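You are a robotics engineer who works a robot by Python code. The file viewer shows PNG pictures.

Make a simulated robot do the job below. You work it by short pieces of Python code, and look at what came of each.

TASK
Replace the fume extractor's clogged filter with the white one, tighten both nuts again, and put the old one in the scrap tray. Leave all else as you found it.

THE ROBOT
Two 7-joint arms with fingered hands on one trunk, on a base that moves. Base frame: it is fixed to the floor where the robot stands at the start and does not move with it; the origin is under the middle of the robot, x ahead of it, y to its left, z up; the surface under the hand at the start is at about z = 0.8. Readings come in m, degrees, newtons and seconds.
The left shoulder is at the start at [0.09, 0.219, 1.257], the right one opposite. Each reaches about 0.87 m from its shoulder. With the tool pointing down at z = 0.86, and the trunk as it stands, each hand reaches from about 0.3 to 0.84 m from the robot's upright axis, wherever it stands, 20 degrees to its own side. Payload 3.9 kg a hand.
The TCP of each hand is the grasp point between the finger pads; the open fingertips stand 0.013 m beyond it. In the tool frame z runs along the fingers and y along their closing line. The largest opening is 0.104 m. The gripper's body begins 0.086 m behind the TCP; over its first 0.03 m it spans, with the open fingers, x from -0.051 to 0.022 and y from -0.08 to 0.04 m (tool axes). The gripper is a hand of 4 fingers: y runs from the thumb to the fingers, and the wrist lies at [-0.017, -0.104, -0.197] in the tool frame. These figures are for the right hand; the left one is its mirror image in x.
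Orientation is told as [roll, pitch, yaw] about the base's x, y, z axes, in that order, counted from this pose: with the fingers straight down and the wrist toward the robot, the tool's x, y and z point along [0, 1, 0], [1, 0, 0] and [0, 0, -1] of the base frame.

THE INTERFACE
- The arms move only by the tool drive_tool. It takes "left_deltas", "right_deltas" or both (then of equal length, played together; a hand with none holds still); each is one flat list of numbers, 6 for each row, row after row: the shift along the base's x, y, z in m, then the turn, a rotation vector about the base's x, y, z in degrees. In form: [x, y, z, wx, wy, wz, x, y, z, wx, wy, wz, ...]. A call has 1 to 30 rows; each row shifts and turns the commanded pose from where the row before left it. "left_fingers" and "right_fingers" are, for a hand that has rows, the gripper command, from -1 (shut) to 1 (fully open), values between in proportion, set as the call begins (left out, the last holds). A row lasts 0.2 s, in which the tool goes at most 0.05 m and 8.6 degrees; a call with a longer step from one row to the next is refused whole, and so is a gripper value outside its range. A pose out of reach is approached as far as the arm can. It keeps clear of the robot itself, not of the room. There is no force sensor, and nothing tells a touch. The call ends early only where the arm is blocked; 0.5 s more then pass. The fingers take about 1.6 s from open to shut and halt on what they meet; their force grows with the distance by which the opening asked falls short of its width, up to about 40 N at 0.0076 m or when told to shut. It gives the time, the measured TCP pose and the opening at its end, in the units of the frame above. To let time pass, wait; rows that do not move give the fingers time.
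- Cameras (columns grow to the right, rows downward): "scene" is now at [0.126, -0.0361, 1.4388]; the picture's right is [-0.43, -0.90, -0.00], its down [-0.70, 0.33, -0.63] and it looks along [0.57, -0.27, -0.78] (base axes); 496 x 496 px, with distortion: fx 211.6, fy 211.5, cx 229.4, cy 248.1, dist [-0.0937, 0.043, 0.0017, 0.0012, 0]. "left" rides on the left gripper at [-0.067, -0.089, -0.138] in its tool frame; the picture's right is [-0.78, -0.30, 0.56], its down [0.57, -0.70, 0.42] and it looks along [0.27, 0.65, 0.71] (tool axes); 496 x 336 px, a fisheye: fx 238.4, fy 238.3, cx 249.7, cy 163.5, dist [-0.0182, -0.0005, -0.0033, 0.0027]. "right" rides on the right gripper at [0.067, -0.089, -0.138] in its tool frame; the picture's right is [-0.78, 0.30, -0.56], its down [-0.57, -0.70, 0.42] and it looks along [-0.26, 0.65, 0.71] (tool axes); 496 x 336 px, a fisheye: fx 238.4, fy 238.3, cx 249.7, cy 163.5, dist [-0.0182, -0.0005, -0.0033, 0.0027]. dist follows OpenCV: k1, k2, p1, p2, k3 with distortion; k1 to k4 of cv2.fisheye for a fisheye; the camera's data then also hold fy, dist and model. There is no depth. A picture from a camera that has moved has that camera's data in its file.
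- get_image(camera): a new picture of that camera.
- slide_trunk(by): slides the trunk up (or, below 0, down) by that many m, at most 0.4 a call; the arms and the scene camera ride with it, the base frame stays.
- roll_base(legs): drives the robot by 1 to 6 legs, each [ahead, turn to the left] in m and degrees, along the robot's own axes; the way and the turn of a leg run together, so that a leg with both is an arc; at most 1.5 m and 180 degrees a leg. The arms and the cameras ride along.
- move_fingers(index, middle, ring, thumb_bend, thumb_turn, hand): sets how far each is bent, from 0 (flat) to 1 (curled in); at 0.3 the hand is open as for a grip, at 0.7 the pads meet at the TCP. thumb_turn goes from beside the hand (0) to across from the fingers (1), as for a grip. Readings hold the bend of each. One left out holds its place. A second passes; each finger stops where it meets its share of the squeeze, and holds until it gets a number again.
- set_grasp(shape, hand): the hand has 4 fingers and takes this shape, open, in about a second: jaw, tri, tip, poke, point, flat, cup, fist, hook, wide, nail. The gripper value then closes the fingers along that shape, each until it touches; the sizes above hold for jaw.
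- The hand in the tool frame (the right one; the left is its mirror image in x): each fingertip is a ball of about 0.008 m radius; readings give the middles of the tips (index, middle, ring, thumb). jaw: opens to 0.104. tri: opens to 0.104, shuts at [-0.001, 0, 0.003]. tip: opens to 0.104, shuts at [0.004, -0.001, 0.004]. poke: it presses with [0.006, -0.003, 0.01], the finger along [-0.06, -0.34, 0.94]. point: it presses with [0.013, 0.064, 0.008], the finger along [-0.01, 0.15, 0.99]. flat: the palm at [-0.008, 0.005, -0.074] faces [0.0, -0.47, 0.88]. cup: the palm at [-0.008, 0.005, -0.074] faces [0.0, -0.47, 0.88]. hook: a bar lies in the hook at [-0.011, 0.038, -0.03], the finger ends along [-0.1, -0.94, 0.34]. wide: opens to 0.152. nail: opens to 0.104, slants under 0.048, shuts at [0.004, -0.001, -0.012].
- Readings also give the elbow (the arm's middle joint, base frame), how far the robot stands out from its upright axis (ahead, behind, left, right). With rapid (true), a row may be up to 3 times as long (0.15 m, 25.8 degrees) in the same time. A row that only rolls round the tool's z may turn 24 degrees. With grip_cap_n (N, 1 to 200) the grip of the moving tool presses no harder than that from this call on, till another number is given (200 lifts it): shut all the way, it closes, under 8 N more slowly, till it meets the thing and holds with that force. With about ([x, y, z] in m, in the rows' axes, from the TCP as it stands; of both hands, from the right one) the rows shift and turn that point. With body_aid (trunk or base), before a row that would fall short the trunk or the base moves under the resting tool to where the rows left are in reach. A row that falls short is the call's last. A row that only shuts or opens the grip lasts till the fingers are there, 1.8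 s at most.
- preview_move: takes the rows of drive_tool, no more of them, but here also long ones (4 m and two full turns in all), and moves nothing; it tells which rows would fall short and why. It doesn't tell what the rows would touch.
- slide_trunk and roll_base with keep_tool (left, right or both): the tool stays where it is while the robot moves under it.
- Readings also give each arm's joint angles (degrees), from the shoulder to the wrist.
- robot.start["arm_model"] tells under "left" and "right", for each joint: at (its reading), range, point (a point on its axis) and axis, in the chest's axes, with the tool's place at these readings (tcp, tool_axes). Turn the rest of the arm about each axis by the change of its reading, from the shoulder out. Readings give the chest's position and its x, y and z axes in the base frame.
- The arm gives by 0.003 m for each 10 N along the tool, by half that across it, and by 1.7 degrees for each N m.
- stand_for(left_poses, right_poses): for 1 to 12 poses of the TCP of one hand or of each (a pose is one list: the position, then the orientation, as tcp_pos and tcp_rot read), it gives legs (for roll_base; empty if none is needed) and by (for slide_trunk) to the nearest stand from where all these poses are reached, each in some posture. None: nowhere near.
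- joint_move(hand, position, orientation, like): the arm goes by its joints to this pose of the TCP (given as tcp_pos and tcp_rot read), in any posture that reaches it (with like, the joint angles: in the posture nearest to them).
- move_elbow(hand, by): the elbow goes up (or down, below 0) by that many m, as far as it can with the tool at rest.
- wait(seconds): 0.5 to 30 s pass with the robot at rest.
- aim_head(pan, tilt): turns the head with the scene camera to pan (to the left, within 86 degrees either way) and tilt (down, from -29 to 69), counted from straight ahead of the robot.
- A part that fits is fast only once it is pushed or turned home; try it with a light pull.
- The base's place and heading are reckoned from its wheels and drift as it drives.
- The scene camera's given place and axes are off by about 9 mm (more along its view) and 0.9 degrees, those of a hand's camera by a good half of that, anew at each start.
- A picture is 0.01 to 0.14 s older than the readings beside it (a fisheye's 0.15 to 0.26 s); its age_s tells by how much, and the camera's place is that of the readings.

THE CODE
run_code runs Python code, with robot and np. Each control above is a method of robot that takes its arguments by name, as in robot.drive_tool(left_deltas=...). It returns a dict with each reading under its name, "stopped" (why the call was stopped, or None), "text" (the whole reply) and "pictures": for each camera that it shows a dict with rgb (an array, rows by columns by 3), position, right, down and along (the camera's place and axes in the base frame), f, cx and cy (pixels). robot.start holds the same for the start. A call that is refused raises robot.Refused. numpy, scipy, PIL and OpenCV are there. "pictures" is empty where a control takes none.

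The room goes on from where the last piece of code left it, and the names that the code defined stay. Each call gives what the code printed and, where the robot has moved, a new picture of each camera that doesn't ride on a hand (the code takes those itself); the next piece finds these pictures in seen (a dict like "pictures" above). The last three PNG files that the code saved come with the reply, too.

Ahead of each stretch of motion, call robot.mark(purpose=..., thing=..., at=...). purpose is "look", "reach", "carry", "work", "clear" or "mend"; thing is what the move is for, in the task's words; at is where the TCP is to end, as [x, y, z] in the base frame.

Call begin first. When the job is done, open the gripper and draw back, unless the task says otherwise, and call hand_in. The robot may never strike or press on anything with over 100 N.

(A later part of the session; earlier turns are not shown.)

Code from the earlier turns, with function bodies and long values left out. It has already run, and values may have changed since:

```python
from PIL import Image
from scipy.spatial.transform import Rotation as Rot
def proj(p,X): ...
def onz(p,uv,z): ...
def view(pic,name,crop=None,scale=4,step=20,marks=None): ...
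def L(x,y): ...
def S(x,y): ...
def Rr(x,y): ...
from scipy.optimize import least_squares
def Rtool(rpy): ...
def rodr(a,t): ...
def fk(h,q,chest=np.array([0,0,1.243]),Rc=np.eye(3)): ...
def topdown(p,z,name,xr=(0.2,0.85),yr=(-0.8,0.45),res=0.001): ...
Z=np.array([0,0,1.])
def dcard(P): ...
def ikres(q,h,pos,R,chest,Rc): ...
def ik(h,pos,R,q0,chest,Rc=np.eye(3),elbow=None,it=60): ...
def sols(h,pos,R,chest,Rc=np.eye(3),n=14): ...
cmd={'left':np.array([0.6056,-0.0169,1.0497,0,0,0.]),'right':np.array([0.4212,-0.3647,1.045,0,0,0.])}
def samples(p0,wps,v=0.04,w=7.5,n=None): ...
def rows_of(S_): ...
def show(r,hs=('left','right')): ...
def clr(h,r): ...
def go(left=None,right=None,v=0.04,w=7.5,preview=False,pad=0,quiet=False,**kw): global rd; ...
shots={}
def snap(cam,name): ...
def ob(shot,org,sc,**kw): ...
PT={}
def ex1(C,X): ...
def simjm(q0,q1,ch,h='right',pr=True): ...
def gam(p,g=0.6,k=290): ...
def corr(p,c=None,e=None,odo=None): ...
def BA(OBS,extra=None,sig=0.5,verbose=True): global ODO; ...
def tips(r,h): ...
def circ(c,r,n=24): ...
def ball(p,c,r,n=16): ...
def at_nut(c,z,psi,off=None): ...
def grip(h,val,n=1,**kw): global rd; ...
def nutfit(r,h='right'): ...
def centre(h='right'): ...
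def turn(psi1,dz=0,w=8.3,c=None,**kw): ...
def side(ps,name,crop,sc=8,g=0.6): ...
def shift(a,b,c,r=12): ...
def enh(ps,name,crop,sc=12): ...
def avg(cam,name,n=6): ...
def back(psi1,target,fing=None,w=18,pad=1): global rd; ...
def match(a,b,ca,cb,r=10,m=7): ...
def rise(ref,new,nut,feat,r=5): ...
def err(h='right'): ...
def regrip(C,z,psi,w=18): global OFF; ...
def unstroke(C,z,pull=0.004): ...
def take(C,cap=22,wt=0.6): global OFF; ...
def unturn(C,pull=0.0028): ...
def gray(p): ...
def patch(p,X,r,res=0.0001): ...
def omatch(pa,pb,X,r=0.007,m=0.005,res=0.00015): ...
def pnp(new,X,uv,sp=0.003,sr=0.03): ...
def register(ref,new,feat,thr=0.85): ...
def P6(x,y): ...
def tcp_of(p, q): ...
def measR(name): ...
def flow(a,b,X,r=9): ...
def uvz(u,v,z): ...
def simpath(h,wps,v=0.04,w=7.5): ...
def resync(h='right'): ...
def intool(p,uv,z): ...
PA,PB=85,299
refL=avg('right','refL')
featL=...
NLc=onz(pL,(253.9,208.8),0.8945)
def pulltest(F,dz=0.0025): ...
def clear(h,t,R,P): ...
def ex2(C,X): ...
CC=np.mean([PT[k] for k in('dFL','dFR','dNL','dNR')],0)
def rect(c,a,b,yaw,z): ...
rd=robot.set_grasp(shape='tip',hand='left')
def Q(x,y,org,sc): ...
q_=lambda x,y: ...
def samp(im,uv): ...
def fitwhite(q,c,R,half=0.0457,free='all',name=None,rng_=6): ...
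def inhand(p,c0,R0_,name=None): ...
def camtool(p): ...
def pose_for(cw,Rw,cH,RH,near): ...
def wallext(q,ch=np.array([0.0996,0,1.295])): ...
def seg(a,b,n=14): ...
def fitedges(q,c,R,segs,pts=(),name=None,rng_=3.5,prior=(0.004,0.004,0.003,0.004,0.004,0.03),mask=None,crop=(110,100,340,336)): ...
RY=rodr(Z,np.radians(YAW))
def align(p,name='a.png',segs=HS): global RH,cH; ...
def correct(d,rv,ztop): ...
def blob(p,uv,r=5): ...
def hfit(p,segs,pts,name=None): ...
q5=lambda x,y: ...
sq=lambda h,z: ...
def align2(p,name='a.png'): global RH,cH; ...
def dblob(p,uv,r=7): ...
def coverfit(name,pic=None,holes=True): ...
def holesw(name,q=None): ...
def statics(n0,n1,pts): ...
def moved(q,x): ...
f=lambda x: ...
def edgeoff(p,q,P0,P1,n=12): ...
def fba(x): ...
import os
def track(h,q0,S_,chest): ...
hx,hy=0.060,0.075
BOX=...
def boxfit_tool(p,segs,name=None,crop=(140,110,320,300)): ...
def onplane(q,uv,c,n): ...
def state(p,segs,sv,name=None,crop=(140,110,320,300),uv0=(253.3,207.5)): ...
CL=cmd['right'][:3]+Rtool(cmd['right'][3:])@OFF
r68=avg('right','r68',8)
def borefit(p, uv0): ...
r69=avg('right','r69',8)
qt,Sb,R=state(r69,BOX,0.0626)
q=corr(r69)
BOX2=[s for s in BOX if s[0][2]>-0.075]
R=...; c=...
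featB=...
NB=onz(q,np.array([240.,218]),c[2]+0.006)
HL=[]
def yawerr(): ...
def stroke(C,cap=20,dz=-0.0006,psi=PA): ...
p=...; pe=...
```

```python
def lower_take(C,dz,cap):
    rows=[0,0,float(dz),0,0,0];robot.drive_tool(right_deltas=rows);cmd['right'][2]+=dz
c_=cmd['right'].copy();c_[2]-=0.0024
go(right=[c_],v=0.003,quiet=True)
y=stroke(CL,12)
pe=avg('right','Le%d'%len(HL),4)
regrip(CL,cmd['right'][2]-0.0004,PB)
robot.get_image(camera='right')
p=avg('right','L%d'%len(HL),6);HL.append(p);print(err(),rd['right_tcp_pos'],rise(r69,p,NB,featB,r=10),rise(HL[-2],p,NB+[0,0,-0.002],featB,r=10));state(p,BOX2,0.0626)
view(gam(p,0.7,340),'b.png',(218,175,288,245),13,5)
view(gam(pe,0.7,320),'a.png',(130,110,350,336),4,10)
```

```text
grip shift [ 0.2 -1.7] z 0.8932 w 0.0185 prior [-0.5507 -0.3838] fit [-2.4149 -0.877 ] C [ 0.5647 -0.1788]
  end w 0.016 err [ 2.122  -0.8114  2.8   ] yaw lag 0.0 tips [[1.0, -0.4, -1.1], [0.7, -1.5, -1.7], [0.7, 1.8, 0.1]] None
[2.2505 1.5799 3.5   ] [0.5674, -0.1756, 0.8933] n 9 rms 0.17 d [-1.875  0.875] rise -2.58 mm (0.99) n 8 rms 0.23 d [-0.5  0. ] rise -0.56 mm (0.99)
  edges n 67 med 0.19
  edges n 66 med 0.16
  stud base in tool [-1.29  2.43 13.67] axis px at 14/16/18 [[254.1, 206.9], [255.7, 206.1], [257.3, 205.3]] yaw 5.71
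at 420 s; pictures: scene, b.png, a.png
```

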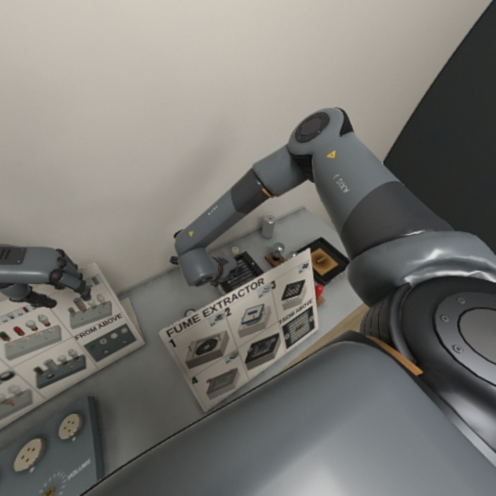

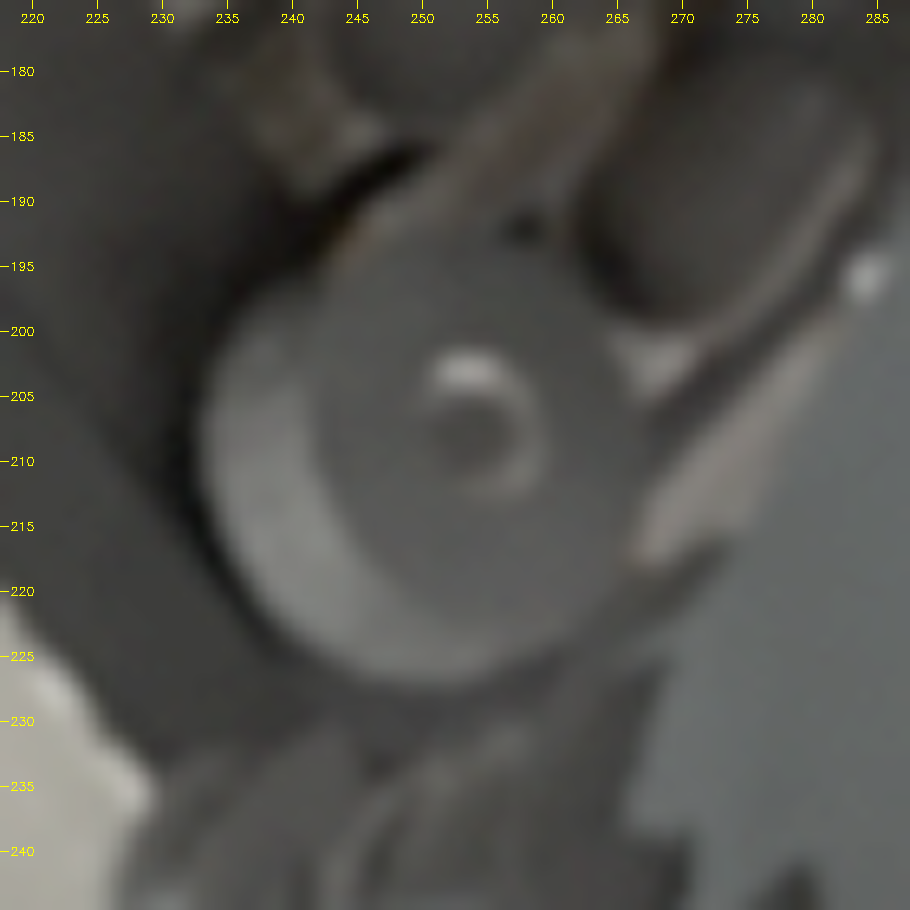

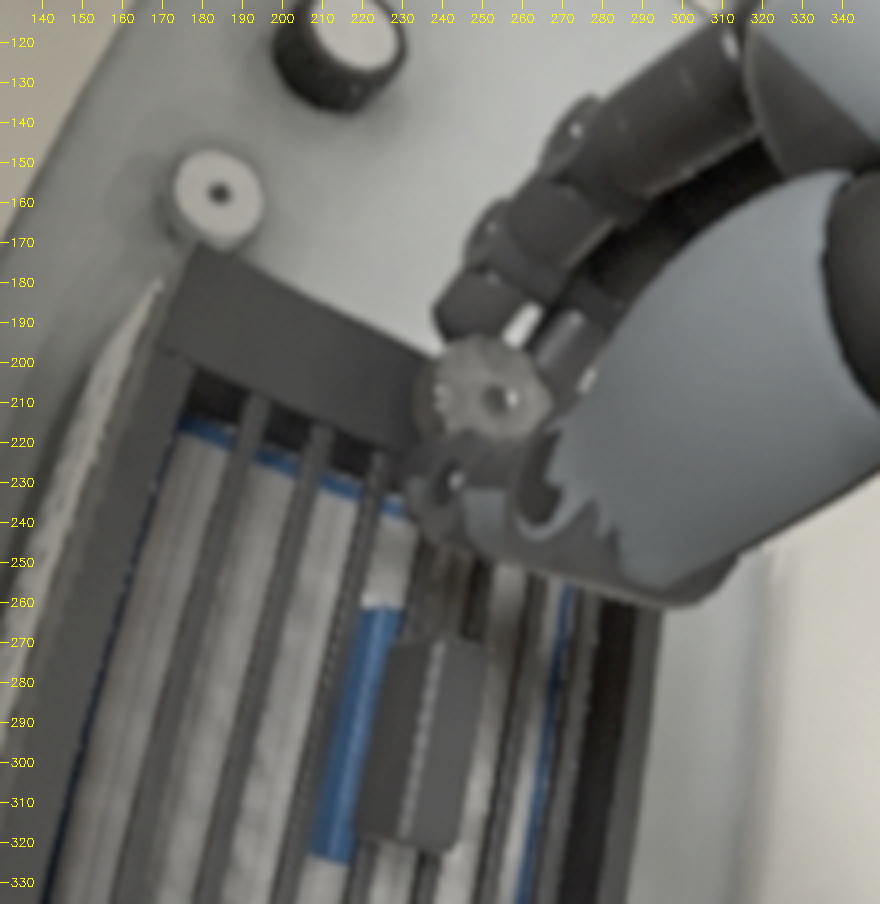

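```python
y=stroke(CL,12,dz=-0.0008)
pe=avg('right','Le%d'%len(HL),6);print(rd['right_tcp_pos'],rd['right_tcp_rot'],rd['right_fingertips'])
ims=[]
for p_ in [shots['Le%d'%(len(HL)-1)],pe]:
    view(gam(p_,0.7,320),'t.png',(150,130,330,300),5,10);ims.append(np.array(Image.open('t.png')))
Image.fromarray(np.hstack(ims)).save('a.png');os.remove('t.png')
print(rise(refL,pe,NLc,featL),rise(refL,shots['Le%d'%(len(HL)-1)],NLc,featL),rise(refL,shots['Le%d'%(len(HL)-2)],NLc,featL),rise(refL,r68,NLc,featL),sep='\n')
```

```text
grip shift [-1.2  0. ] z 0.8935 w 0.0175 prior [-0.1505  1.7818] fit [-1.6815 -0.1906] C [ 0.5633 -0.1782]
  end w 0.0155 err [3.4127 0.6243 2.5   ] yaw lag 0.1 tips [[0.0, 0.0, 0.0], [-0.4, 0.4, 0.5], [-1.5, -0.3, 0.2]] None
[0.5656, -0.1781, 0.8915] [0.3, -0.2, 85.1] [[0.0072, 0.0155, 0.0038], [-0.0106, 0.0161, 0.004], [-0.0291, -0.0035, -0.0658], [-0.0011, -0.0184, 0.003]]
n 5 rms 0.93 d [ 0.25  -0.375] rise 0.44 mm (0.95)
n 5 rms 0.50 d [ 0.5   -1.125] rise 1.05 mm (0.96)
n 5 rms 0.62 d [ 0.875 -0.875] rise 1.37 mm (0.94)
n 5 rms 0.30 d [ 2.625 -0.25 ] rise 2.90 mm (0.95)
at 428 s; pictures: scene, a.png
```

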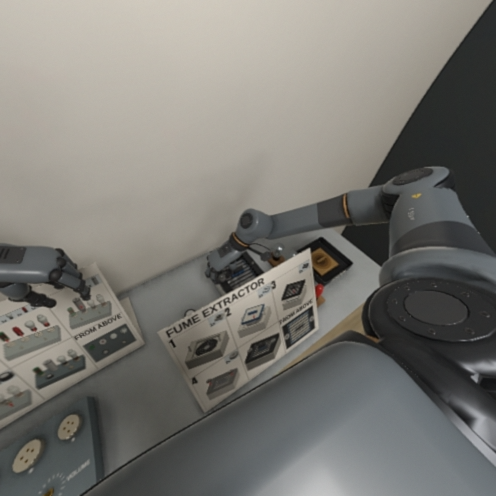

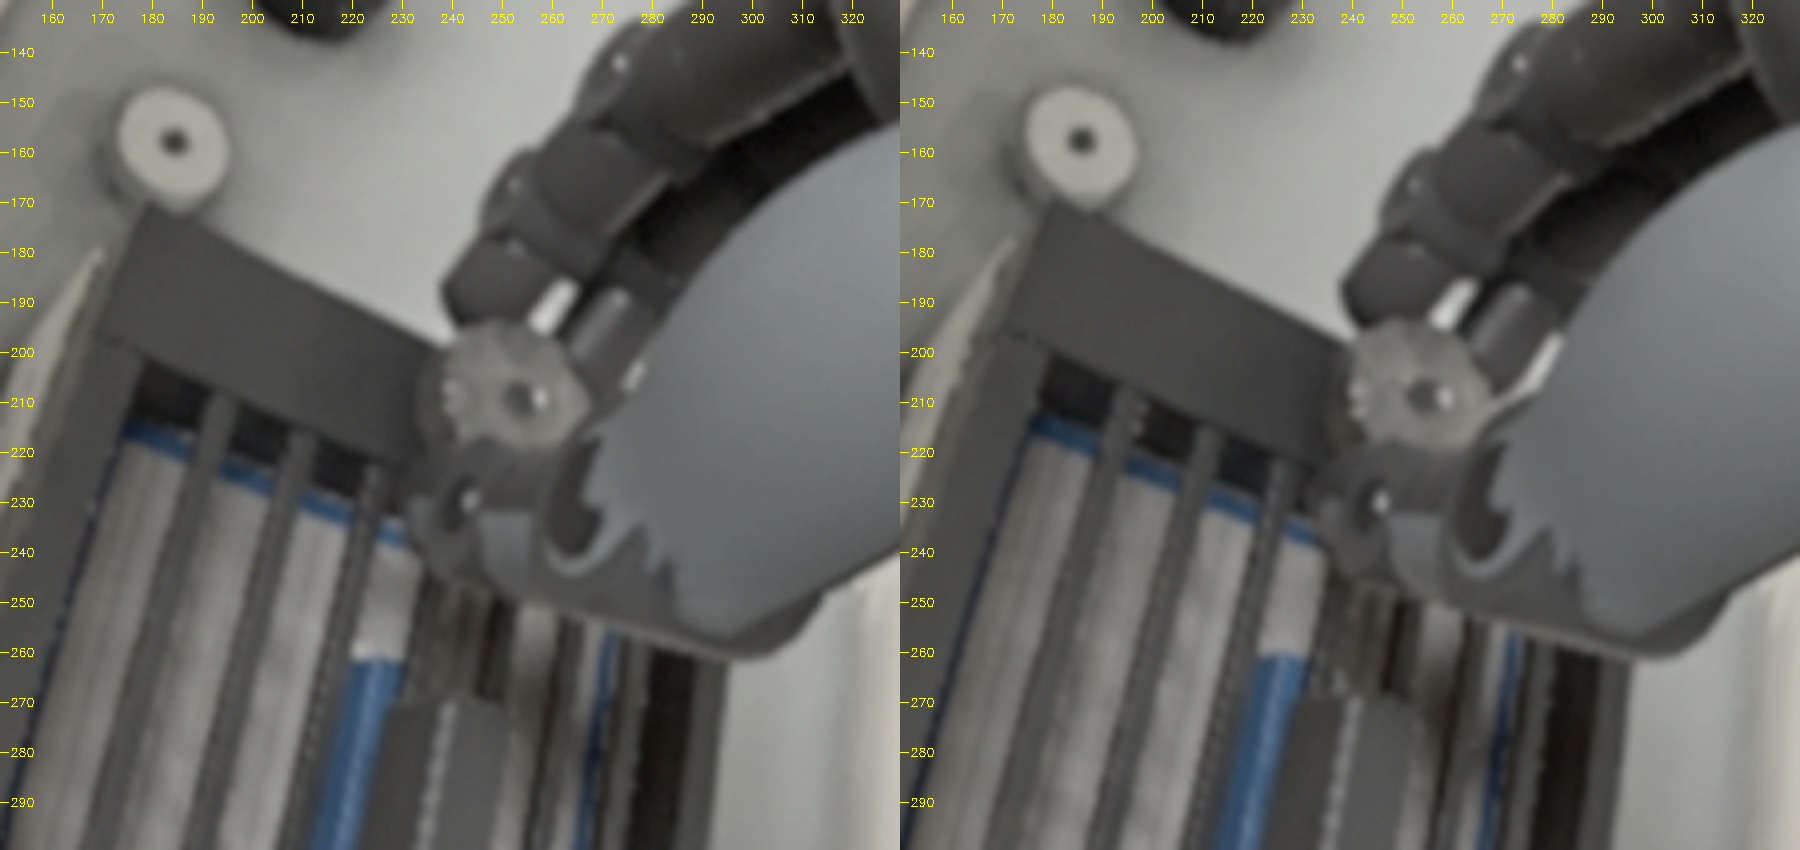

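```python
regrip(CL,cmd['right'][2]+0.0002,PB)
robot.get_image(camera='right')
p=avg('right','L%d'%len(HL),10);HL.append(p);print(err(),rd['right_tcp_pos']);state(p,BOX2,0.0626)
def nutedge(p,name=None):
    # nut height over the cover: rim circles fitted along the stud's axis
    qt,c,R,Rt=boxfit_tool(p,BOX2);Sb=c+R@[0,0.0626,0];lum=np.sqrt(gray(p))
    a=np.radians(np.arange(0,360,6));ring=np.c_[np.cos(a),np.sin(a),0*a]
    x=np.array([0.0,0.0,0.0145])
    Ctr=lambda x:Sb+R@np.array([x[0],x[1],x[2]-0.014])
    for it in range(3):
        uv=proj(qt,Ctr(x)+0.0122*ring@R.T);cen=proj(qt,Ctr(x));d=uv-cen;nn=d/np.linalg.norm(d,axis=1)[:,None];ang=np.degrees(np.arctan2(nn[:,1],nn[:,0]))%360
        ds=np.arange(-4,4.01,.1);G_=uv[:,None]+ds[None,:,None]*nn[:,None];g=samp(lum,G_-0.8*nn[:,None])-samp(lum,G_+0.8*nn[:,None]);E=uv+ds[g.argmax(1)][:,None]*nn
        ok=(ang>85)&(ang<200)
        r=least_squares(lambda y:((proj(qt,Ctr([y[0],0,y[1]])+0.0122*ring@R.T)-E)*nn).sum(1)[ok],[0,0.0145],x_scale=1e-3,loss='soft_l1',f_scale=0.3);x=np.array([r.x[0],0,r.x[1]])
    return np.round(x*1e3,2)
import io,contextlib
with contextlib.redirect_stdout(io.StringIO()): res=[nutedge(p_) for p_ in [r69]+HL]
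print(res)
for i in range(1,len(HL)): print(i,rise(HL[i],HL[-1],NB+[0,0,-0.002],featB,r=10))
print(rise(r69,p,NB,featB,r=10))
view(gam(p,0.7,340),'b.png',(218,175,288,245),13,5)
```

```text
[0.6277 0.3902 2.4   ] [0.5644, -0.1762, 0.8916]
  edges n 68 med 0.16
  edges n 69 med 0.17
  stud base in tool [ 0.77  3.42 13.9 ] axis px at 14/16/18 [[252.2, 204.5], [253.8, 203.7], [255.3, 202.9]] yaw 6.14
[array([-0.66,  0.  , 20.21]), array([-0.36,  0.  , 19.56]), array([-0.67,  0.  , 19.13]), array([-0.33,  0.  , 18.35]), array([-0.86,  0.  , 17.44]), array([-0.39,  0.  , 17.27]), array([-0.59,  0.  , 16.6 ])]
1 n 9 rms 0.47 d [-1.5  0.5] rise -1.94 mm (0.98)
2 n 9 rms 0.37 d [-0.875  0.5  ] rise -1.26 mm (0.99)
3 n 8 rms 0.42 d [-0.625  0.125] rise -0.78 mm (0.98)
4 n 9 rms 0.24 d [-0.375  0.   ] rise -0.43 mm (0.99)
5 n 9 rms 0.00 d [0. 0.] rise 0.00 mm (1.00)
n 9 rms 0.26 d [-2.25   0.875] rise -3.02 mm (0.97)
at 433 s; pictures: scene, b.png
```

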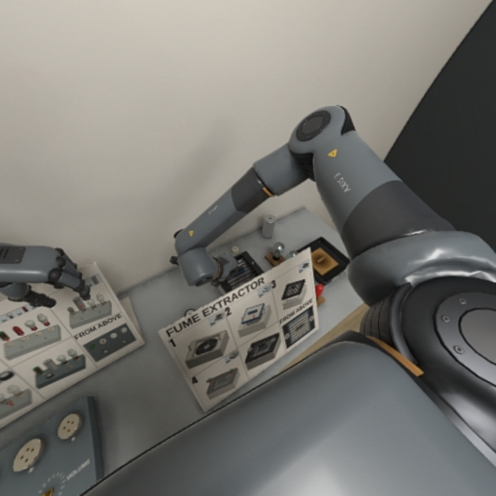

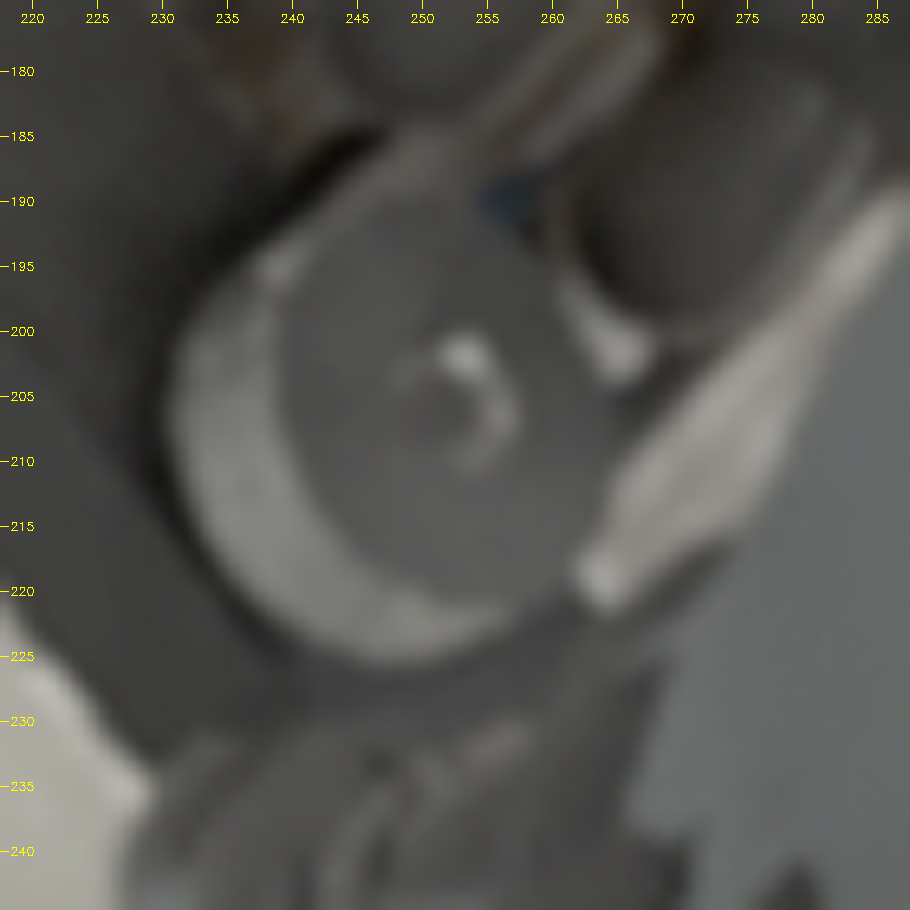

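```python
qt=camtool(p);Nt=onz(qt,np.array([251.6,206.0]),-0.0003);print(Nt)
CL=cmd['right'][:3]+Rtool(cmd['right'][3:])@(Nt*[1,1,0]);OFF=np.array([-0.0015,0.0010,0])
go(right=[at_nut(CL,cmd['right'][2],PB)],v=0.003,quiet=True)
b=np.array(rd['right_tcp_pos']);grip('right',-1,grip_cap_n=14);print(np.array(rd['right_tcp_pos'])-b,nutfit(rd),rd['right_gripper_width'],rd['right_fingertips'])
turn(150,-0.0003,c=CL,pad=2);print(yawerr(),rd['right_fingertips'],rd['right_gripper_width'],err())
r70=avg('right','r70',8);view(gam(r70,0.7,320),'a.png',(100,60,400,336),3,20)
```

```text
[ 0.0009  0.0019 -0.0003]
[ 0.0012 -0.0017 -0.0004] (array([-0.0014, -0.0007]), np.float64(0.0105586888452017), array([ 0.5666, -0.1769,  0.8904])) 0.0169 [[0.008, 0.0153, 0.0038], [-0.0108, 0.0153, 0.0036], [-0.03, -0.0074, -0.0557], [0.0001, -0.0192, 0.0031]]
t 440.1 stopped None chest [0.0988, -0.0001, 1.2922]
  right [0.5645, -0.1786, 0.8928] [-0.1, -0.8, 150.4] w 0.0039 elb [0.4189, -0.3906, 1.2531] q [66.8, 53.5, -96.0, 71.2, -53.3, 78.6, 47.1] clr 0.079
0.4000000000000057 [[0.0064, 0.0051, 0.0028], [-0.0109, 0.0086, 0.0026], [-0.0294, -0.0058, -0.0635], [-0.0005, -0.0048, -0.0001]] 0.0039 [-1.1532  1.0339  3.9   ]
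at 440 s; pictures: scene, a.png
```

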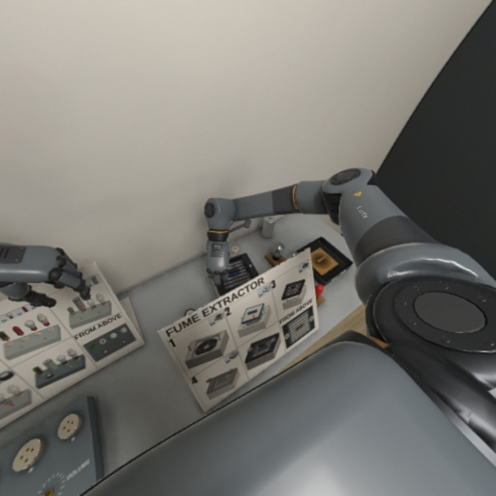

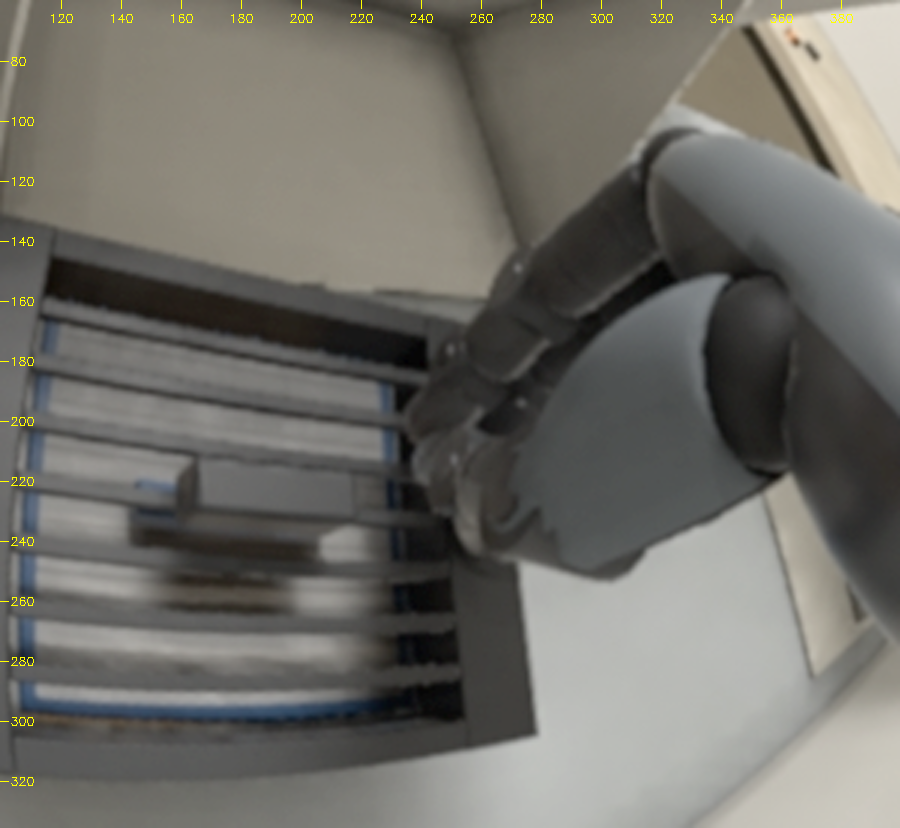

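```python
s=avg('scene','s_e',8);l=avg('left','l25',6)
q=corr(s);E_=np.array([np.r_[CC[:2],0.879]+RY@np.array(x) for x in[(hx,hy,0),(hx,-hy,0),(-hx,hy,0),(-hx,-hy,0),(0,0.0626,0.014),(0,-0.0626,0.01)]])
view(gam(s,0.8,300),'a.png',(180,220,290,320),9,10,proj(q,E_))
q=corr(r70);view(gam(r70,0.7,320),'b.png',(60,100,340,336),4,10,proj(q,E_))
view(gam(r70,0.7,340),'c.png',(218,175,298,265),11,5,proj(q,circ(E_[4],0.013)))
for uv in[(278,304.5),(255,309),(117,135)]: print(onz(q,np.array(uv,float),0.879))
print(E_)
```

```text
[ 0.6421 -0.1582  0.879 ]
[ 0.6407 -0.1805  0.879 ]
[ 0.5149 -0.2788  0.879 ]
[[ 0.6252 -0.1604  0.879 ]
 [ 0.64   -0.3097  0.879 ]
 [ 0.5058 -0.1722  0.879 ]
 [ 0.5206 -0.3215  0.879 ]
 [ 0.5667 -0.1786  0.893 ]
 [ 0.579  -0.3032  0.889 ]]
at 440 s; pictures: a.png, b.png, c.png
```

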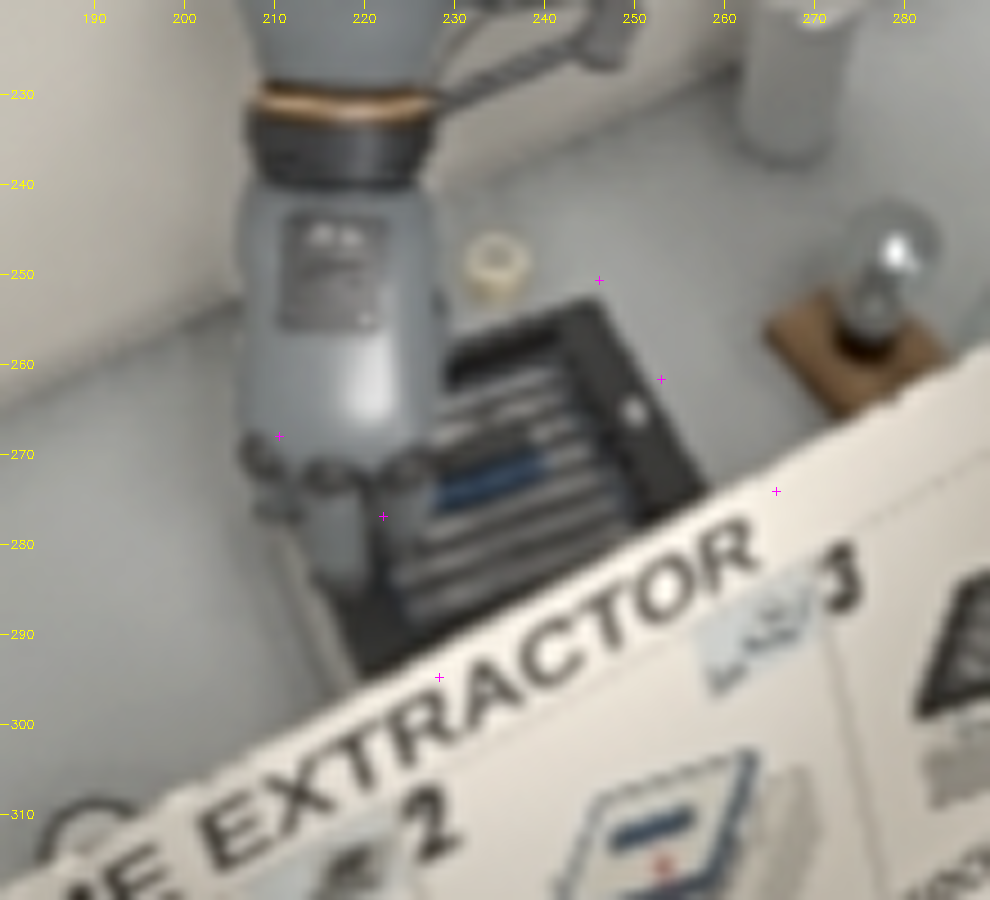

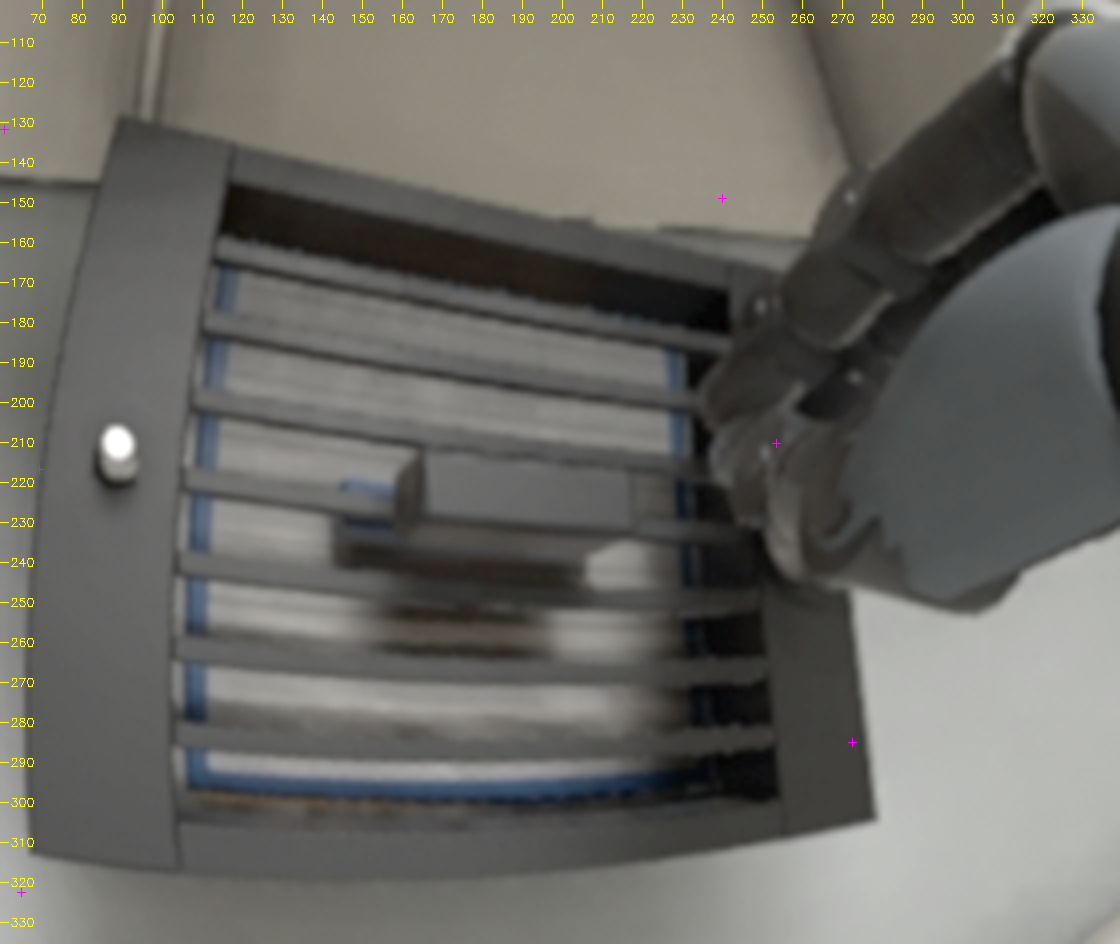

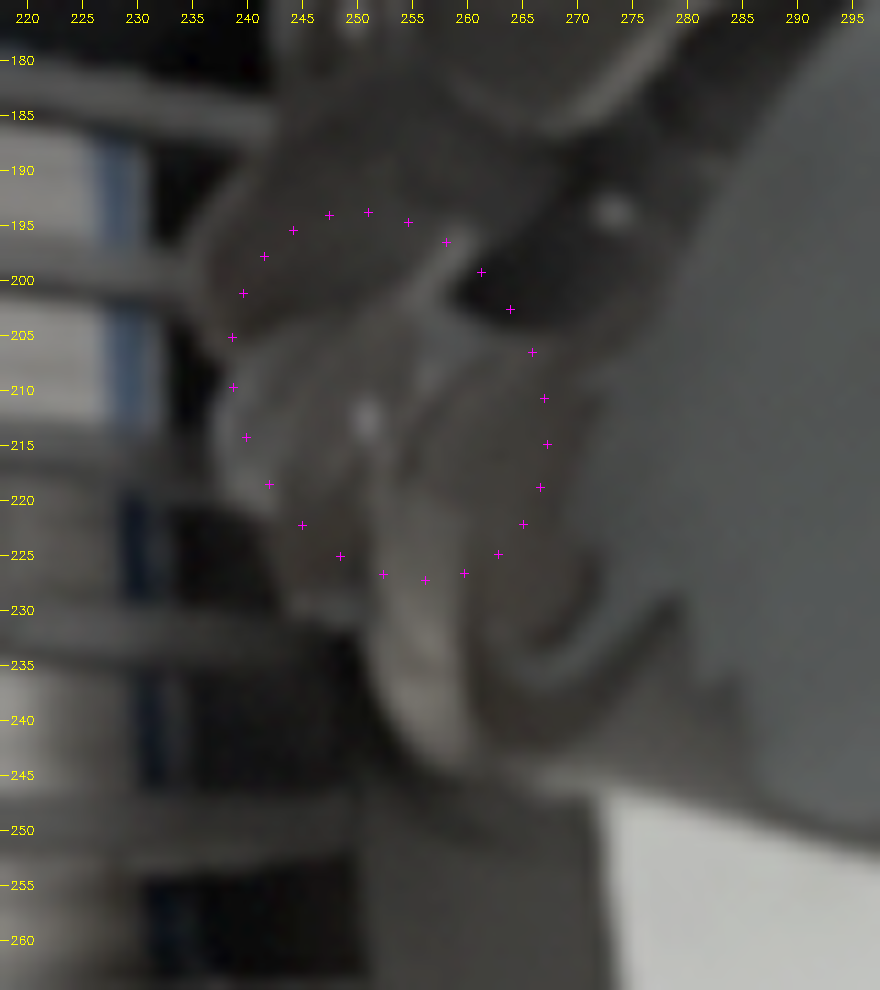

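```python
q=corr(r70);obsP=np.array([(hx,hy,0),(hx,-hy,0),(-hx,-hy,0),(0,-0.0626,0.0105)]);obsU=np.array([(278.3,304.5),(66.8,312.8),(89.3,128.8),(88.8,210.)])
f=lambda x:(proj(q,np.r_[x[:3]]+obsP@rodr(Z,x[3]).T)-obsU).ravel()
r=least_squares(f,[0.575,-0.235,0.879,0.0],x_scale=[1e-3]*3+[1e-2]);print(r.x[:3],np.degrees(r.x[3]),np.round(r.fun,1))
c,R=r.x[:3],rodr(Z,r.x[3])
TOPS=seg((hx,-0.07,0),(hx,0.07,0),20)+seg((-0.055,-hy,0),(0.055,-hy,0),18)+seg((-hx,-0.07,0),(-hx,0.05,0),18)+seg((0.057,hy,0),(0.022,hy,0),10)
c,R=fitedges(q,c,R,TOPS,[(obsP[3],obsU[3])],'a.png',prior=(0.004,0.004,0.003,0.02,0.02,0.03),crop=(60,100,340,336))
print(c,Rot.from_matrix(R).as_euler('xyz',degrees=True));NLw=c+R@[0,0.0626,0.014];print('left nut',NLw,'in tool',Rtool(rd['right_tcp_rot']).T@(NLw-rd['right_tcp_pos']),'stud R',c+R@[0,-0.0626,0.01])
print('start corners',PT['cFL'],PT['cFR'],PT['cNL'],PT['nL'],PT['nR'])
print(rd['text'])
view(gam(l,0.8,290),'b.png',None,2,20)
```

```text
[ 0.5779 -0.2291  0.8791] -3.3360893678370367 [ 0.2 -0.   0.1 -0.6  0.  -0.5 -0.2  0.9]
  edges n 65 med 0.18
[ 0.5784 -0.2292  0.8798] [-0.5172  0.079  -3.1319]
left nut [ 0.5818 -0.1666  0.8932] in tool [-0.019  -0.0091 -0.0005] stud R [ 0.575  -0.2917  0.8903]
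start corners [ 0.6227 -0.1593  0.8791] [ 0.6397 -0.3073  0.879 ] [ 0.5043 -0.1724  0.879 ] [ 0.5643 -0.1773  0.8932] [ 0.579  -0.3024  0.8931]
time_s: 440.1
left_tcp_pos: [0.5083, 0.1584, 1.1406]
left_tcp_rot: [0.1, -2.2, -94.8]
left_gripper_width: 0.0473
left_shape: tip
left_bend: [0.52, 0.93, 0.95, 0.51, 1.0]
left_fingertips: [[-0.0102, 0.0305, 0.0034], [0.0111, -0.0032, -0.0457], [0.0297, -0.0068, -0.0533], [-0.0002, -0.033, 0.0027]]
left_joint angles: [57.1, 92.9, -59.4, 116.3, -47.4, 63.0, 111.0]
left_elbow: [0.2751, 0.4954, 1.3461]
right_tcp_pos: [0.5645, -0.1786, 0.8928]
right_tcp_rot: [-0.1, -0.8, 150.4]
right_gripper_width: 0.0039
right_shape: tri
right_bend: [0.71, 0.7, 1.0, 0.68, 1.0]
right_fingertips: [[0.0064, 0.0051, 0.0028], [-0.0109, 0.0086, 0.0026], [-0.0294, -0.0058, -0.0635], [-0.0005, -0.0048, -0.0001]]
right_joint angles: [66.8, 53.5, -96.0, 71.2, -53.3, 78.6, 47.1]
right_elbow: [0.4189, -0.3906, 1.2531]
right joints allow a turn about the tool's z of: [100.0, -320.0]
trunk travel left (down, up): [-0.745, 0.195]
robot x, y, heading: [0.0983, -0.0017, 0.1]
stands out: [0.625, 0.235, 0.568, 0.465]
chest position: [0.0988, -0.0001, 1.2922]
chest axes: [[1.0, 0.0002, 0.0005], [-0.0002, 1.0, -0.0002], [-0.0005, 0.0002, 1.0]]
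head pan, tilt: [-25.4, 51.1]
at 440 s; pictures: a.png, b.png
```

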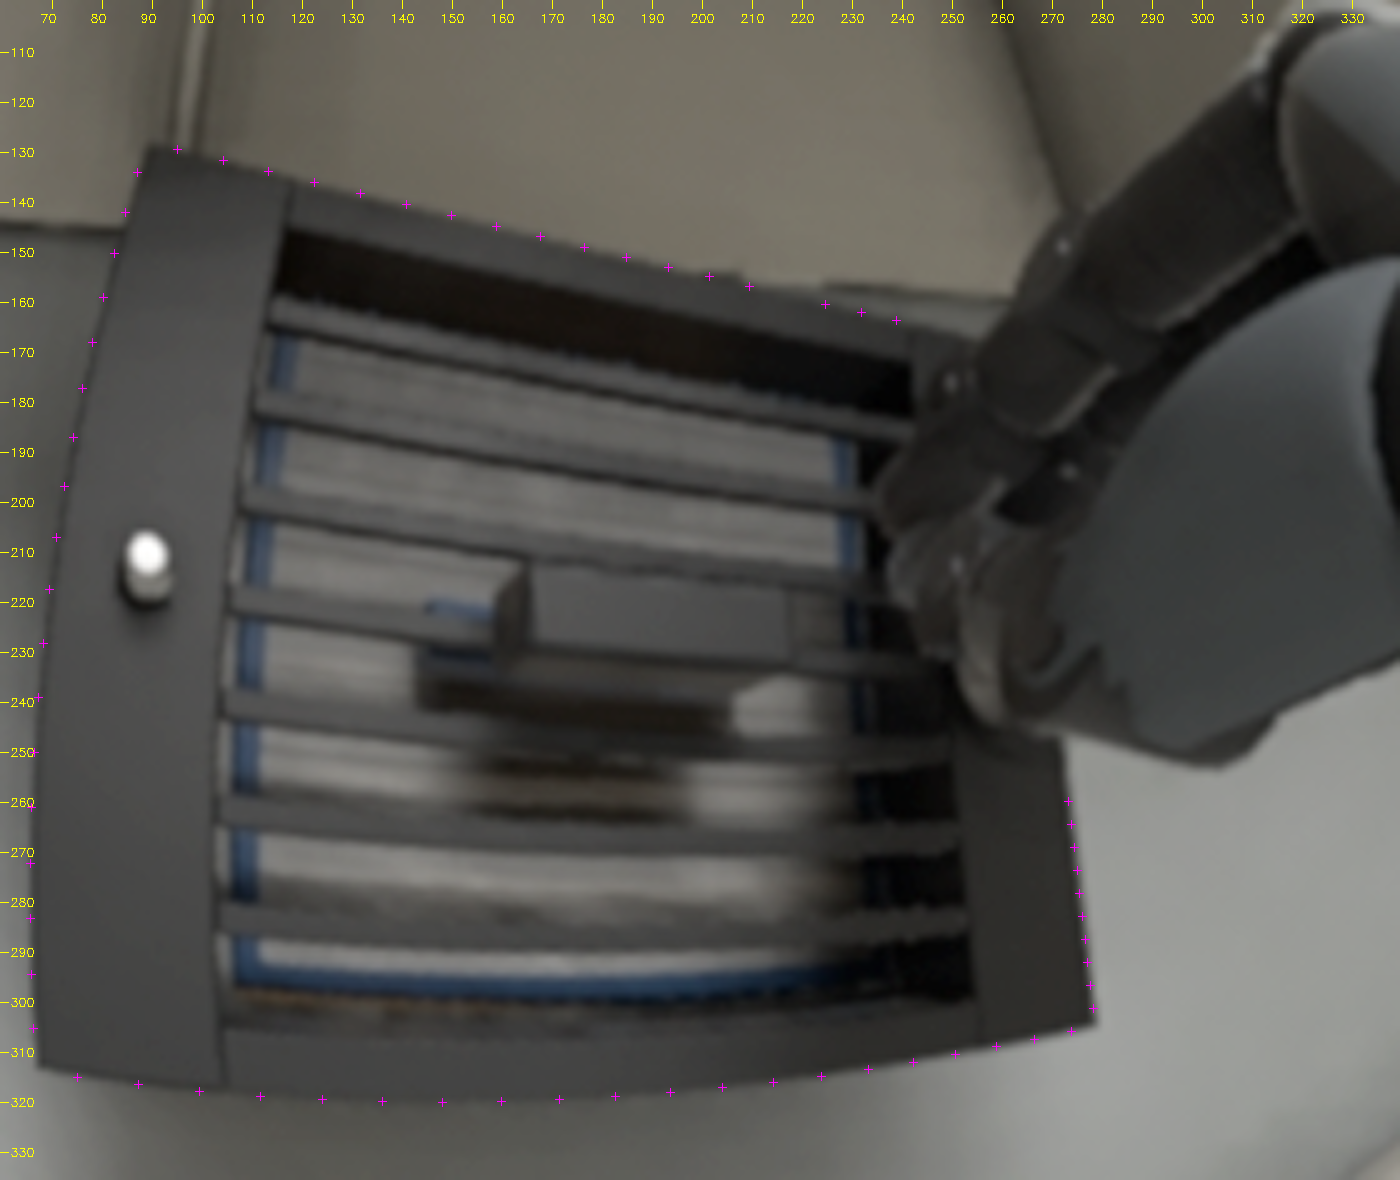

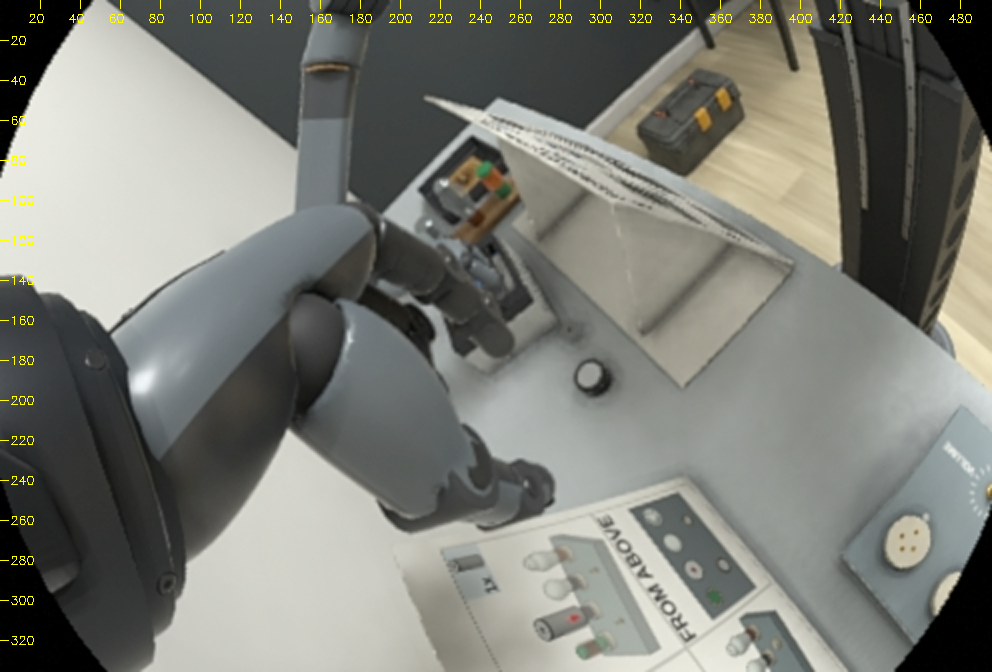

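```python
resync();cmd['right'][2]=0.8925;OFF=np.array([-0.0015,0.0010,0])
t=at_nut(NLw,0.8922,135)
c0=cmd['right'].copy();c0[:3]+=Rtool(c0[3:])@np.array([0.004,0.001,0])
for ps in(150,135,120):
    o=simpath('right',[at_nut(NLw,0.8922,ps)]);print(ps,max(wallext(x[1]) for x in o))
robot.mark(purpose='mend',thing='nut',at=t[:3])
d=c0-cmd['right']
rd=robot.drive_tool(right_deltas=[float(d[0]),float(d[1]),0,0,0,0]+[0.]*18,right_fingers=-0.2);cmd['right']=c0
print(rd['right_gripper_width'],rd['right_fingertips'])
r71=avg('right','r71',6);view(gam(r71,0.7,320),'a.png',(60,100,340,336),4,10,proj(corr(r71),circ(NLw,0.013)))
```

```text
2 of 2 min clr 0.080 end q [ 68.  50. -96.  66. -53.  80.  47.] elb [ 0.4264 -0.3744  1.2461]
150 0.6935655970405706
6 of 6 min clr 0.073 end q [ 65.  55. -94.  71. -49.  72.  57.] elb [ 0.4112 -0.3959  1.2469]
135 0.6757918130810072
8 of 8 min clr 0.063 end q [ 63.  59. -93.  77. -47.  63.  67.] elb [ 0.3939 -0.4167  1.2497]
120 0.6757918130810072
0.0393 [[0.0095, 0.0295, 0.0046], [-0.0109, 0.0292, 0.0041], [-0.0304, -0.0074, -0.0529], [-0.0001, -0.0283, 0.0026]]
at 441 s; pictures: scene, a.png
```

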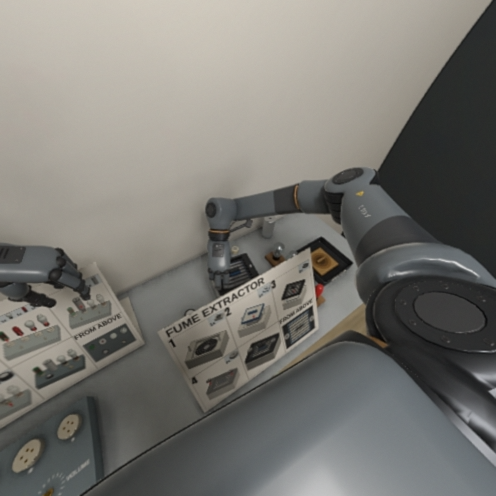

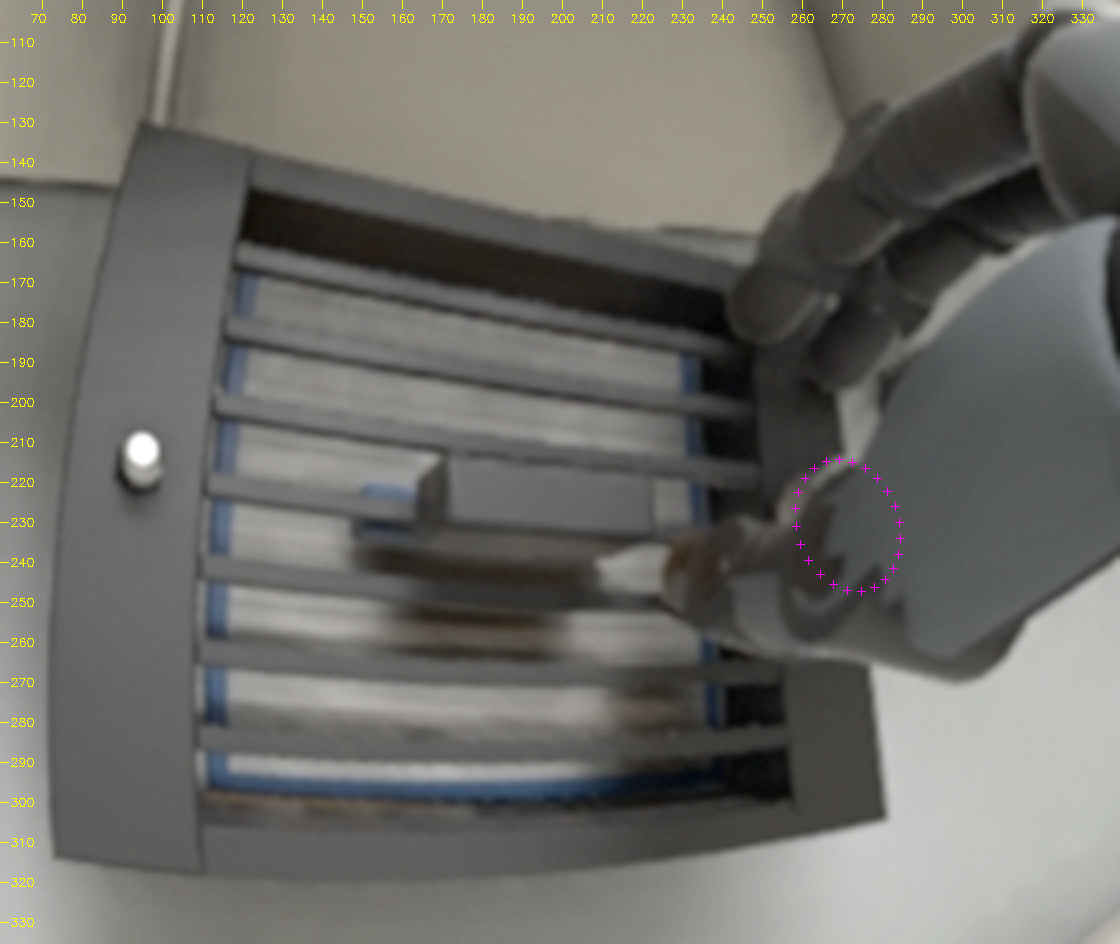

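```python
t=at_nut(NLw,0.892,150);Rt=Rtool(cmd['right'][3:]);d=Rt.T@(np.array(t[:3])-cmd['right'][:3]);print(d)
w1=cmd['right'].copy();w1[:3]+=Rt@np.array([d[0]*0.3,d[1]*0.85,0])
go(right=[w1,t],v=0.006,pad=2)
def topfit(p,c,R,name=None,segs=None):
    q=corr(p)
    for k in range(2): c,R=fitedges(q,c,R,TOPS if segs is None else segs,(),name,prior=(0.004,0.004,0.002,0.006,0.006,0.03),crop=(40,100,340,336))
    print('  extractor',np.round(c,4),np.round(Rot.from_matrix(R).as_euler('xyz',degrees=True),2));return c,R
r72=avg('right','r72',8);cE,RE=topfit(r72,c,R,'a.png')
b=dblob(r72,(253,209),4);print(b,onz(camtool(r72),b,-0.001))
```

```text
[-0.0215 -0.011   0.0005]
t 443.1 stopped None chest [0.0997, 0.001, 1.2918]
  right [0.5845, -0.1697, 0.8927] [-0.2, -0.3, 150.2] w 0.0395 elb [0.4243, -0.3744, 1.2439] q [67.4, 49.6, -95.7, 65.7, -52.7, 80.2, 46.1] clr 0.083
  edges n 60 med 0.18
  edges n 60 med 0.17
  extractor [ 0.5784 -0.2288  0.8792] [-0.81 -0.07 -3.05]
[256.5528 205.5325] [-0.0025  0.0043 -0.001 ]
at 443 s; pictures: scene, a.png
```

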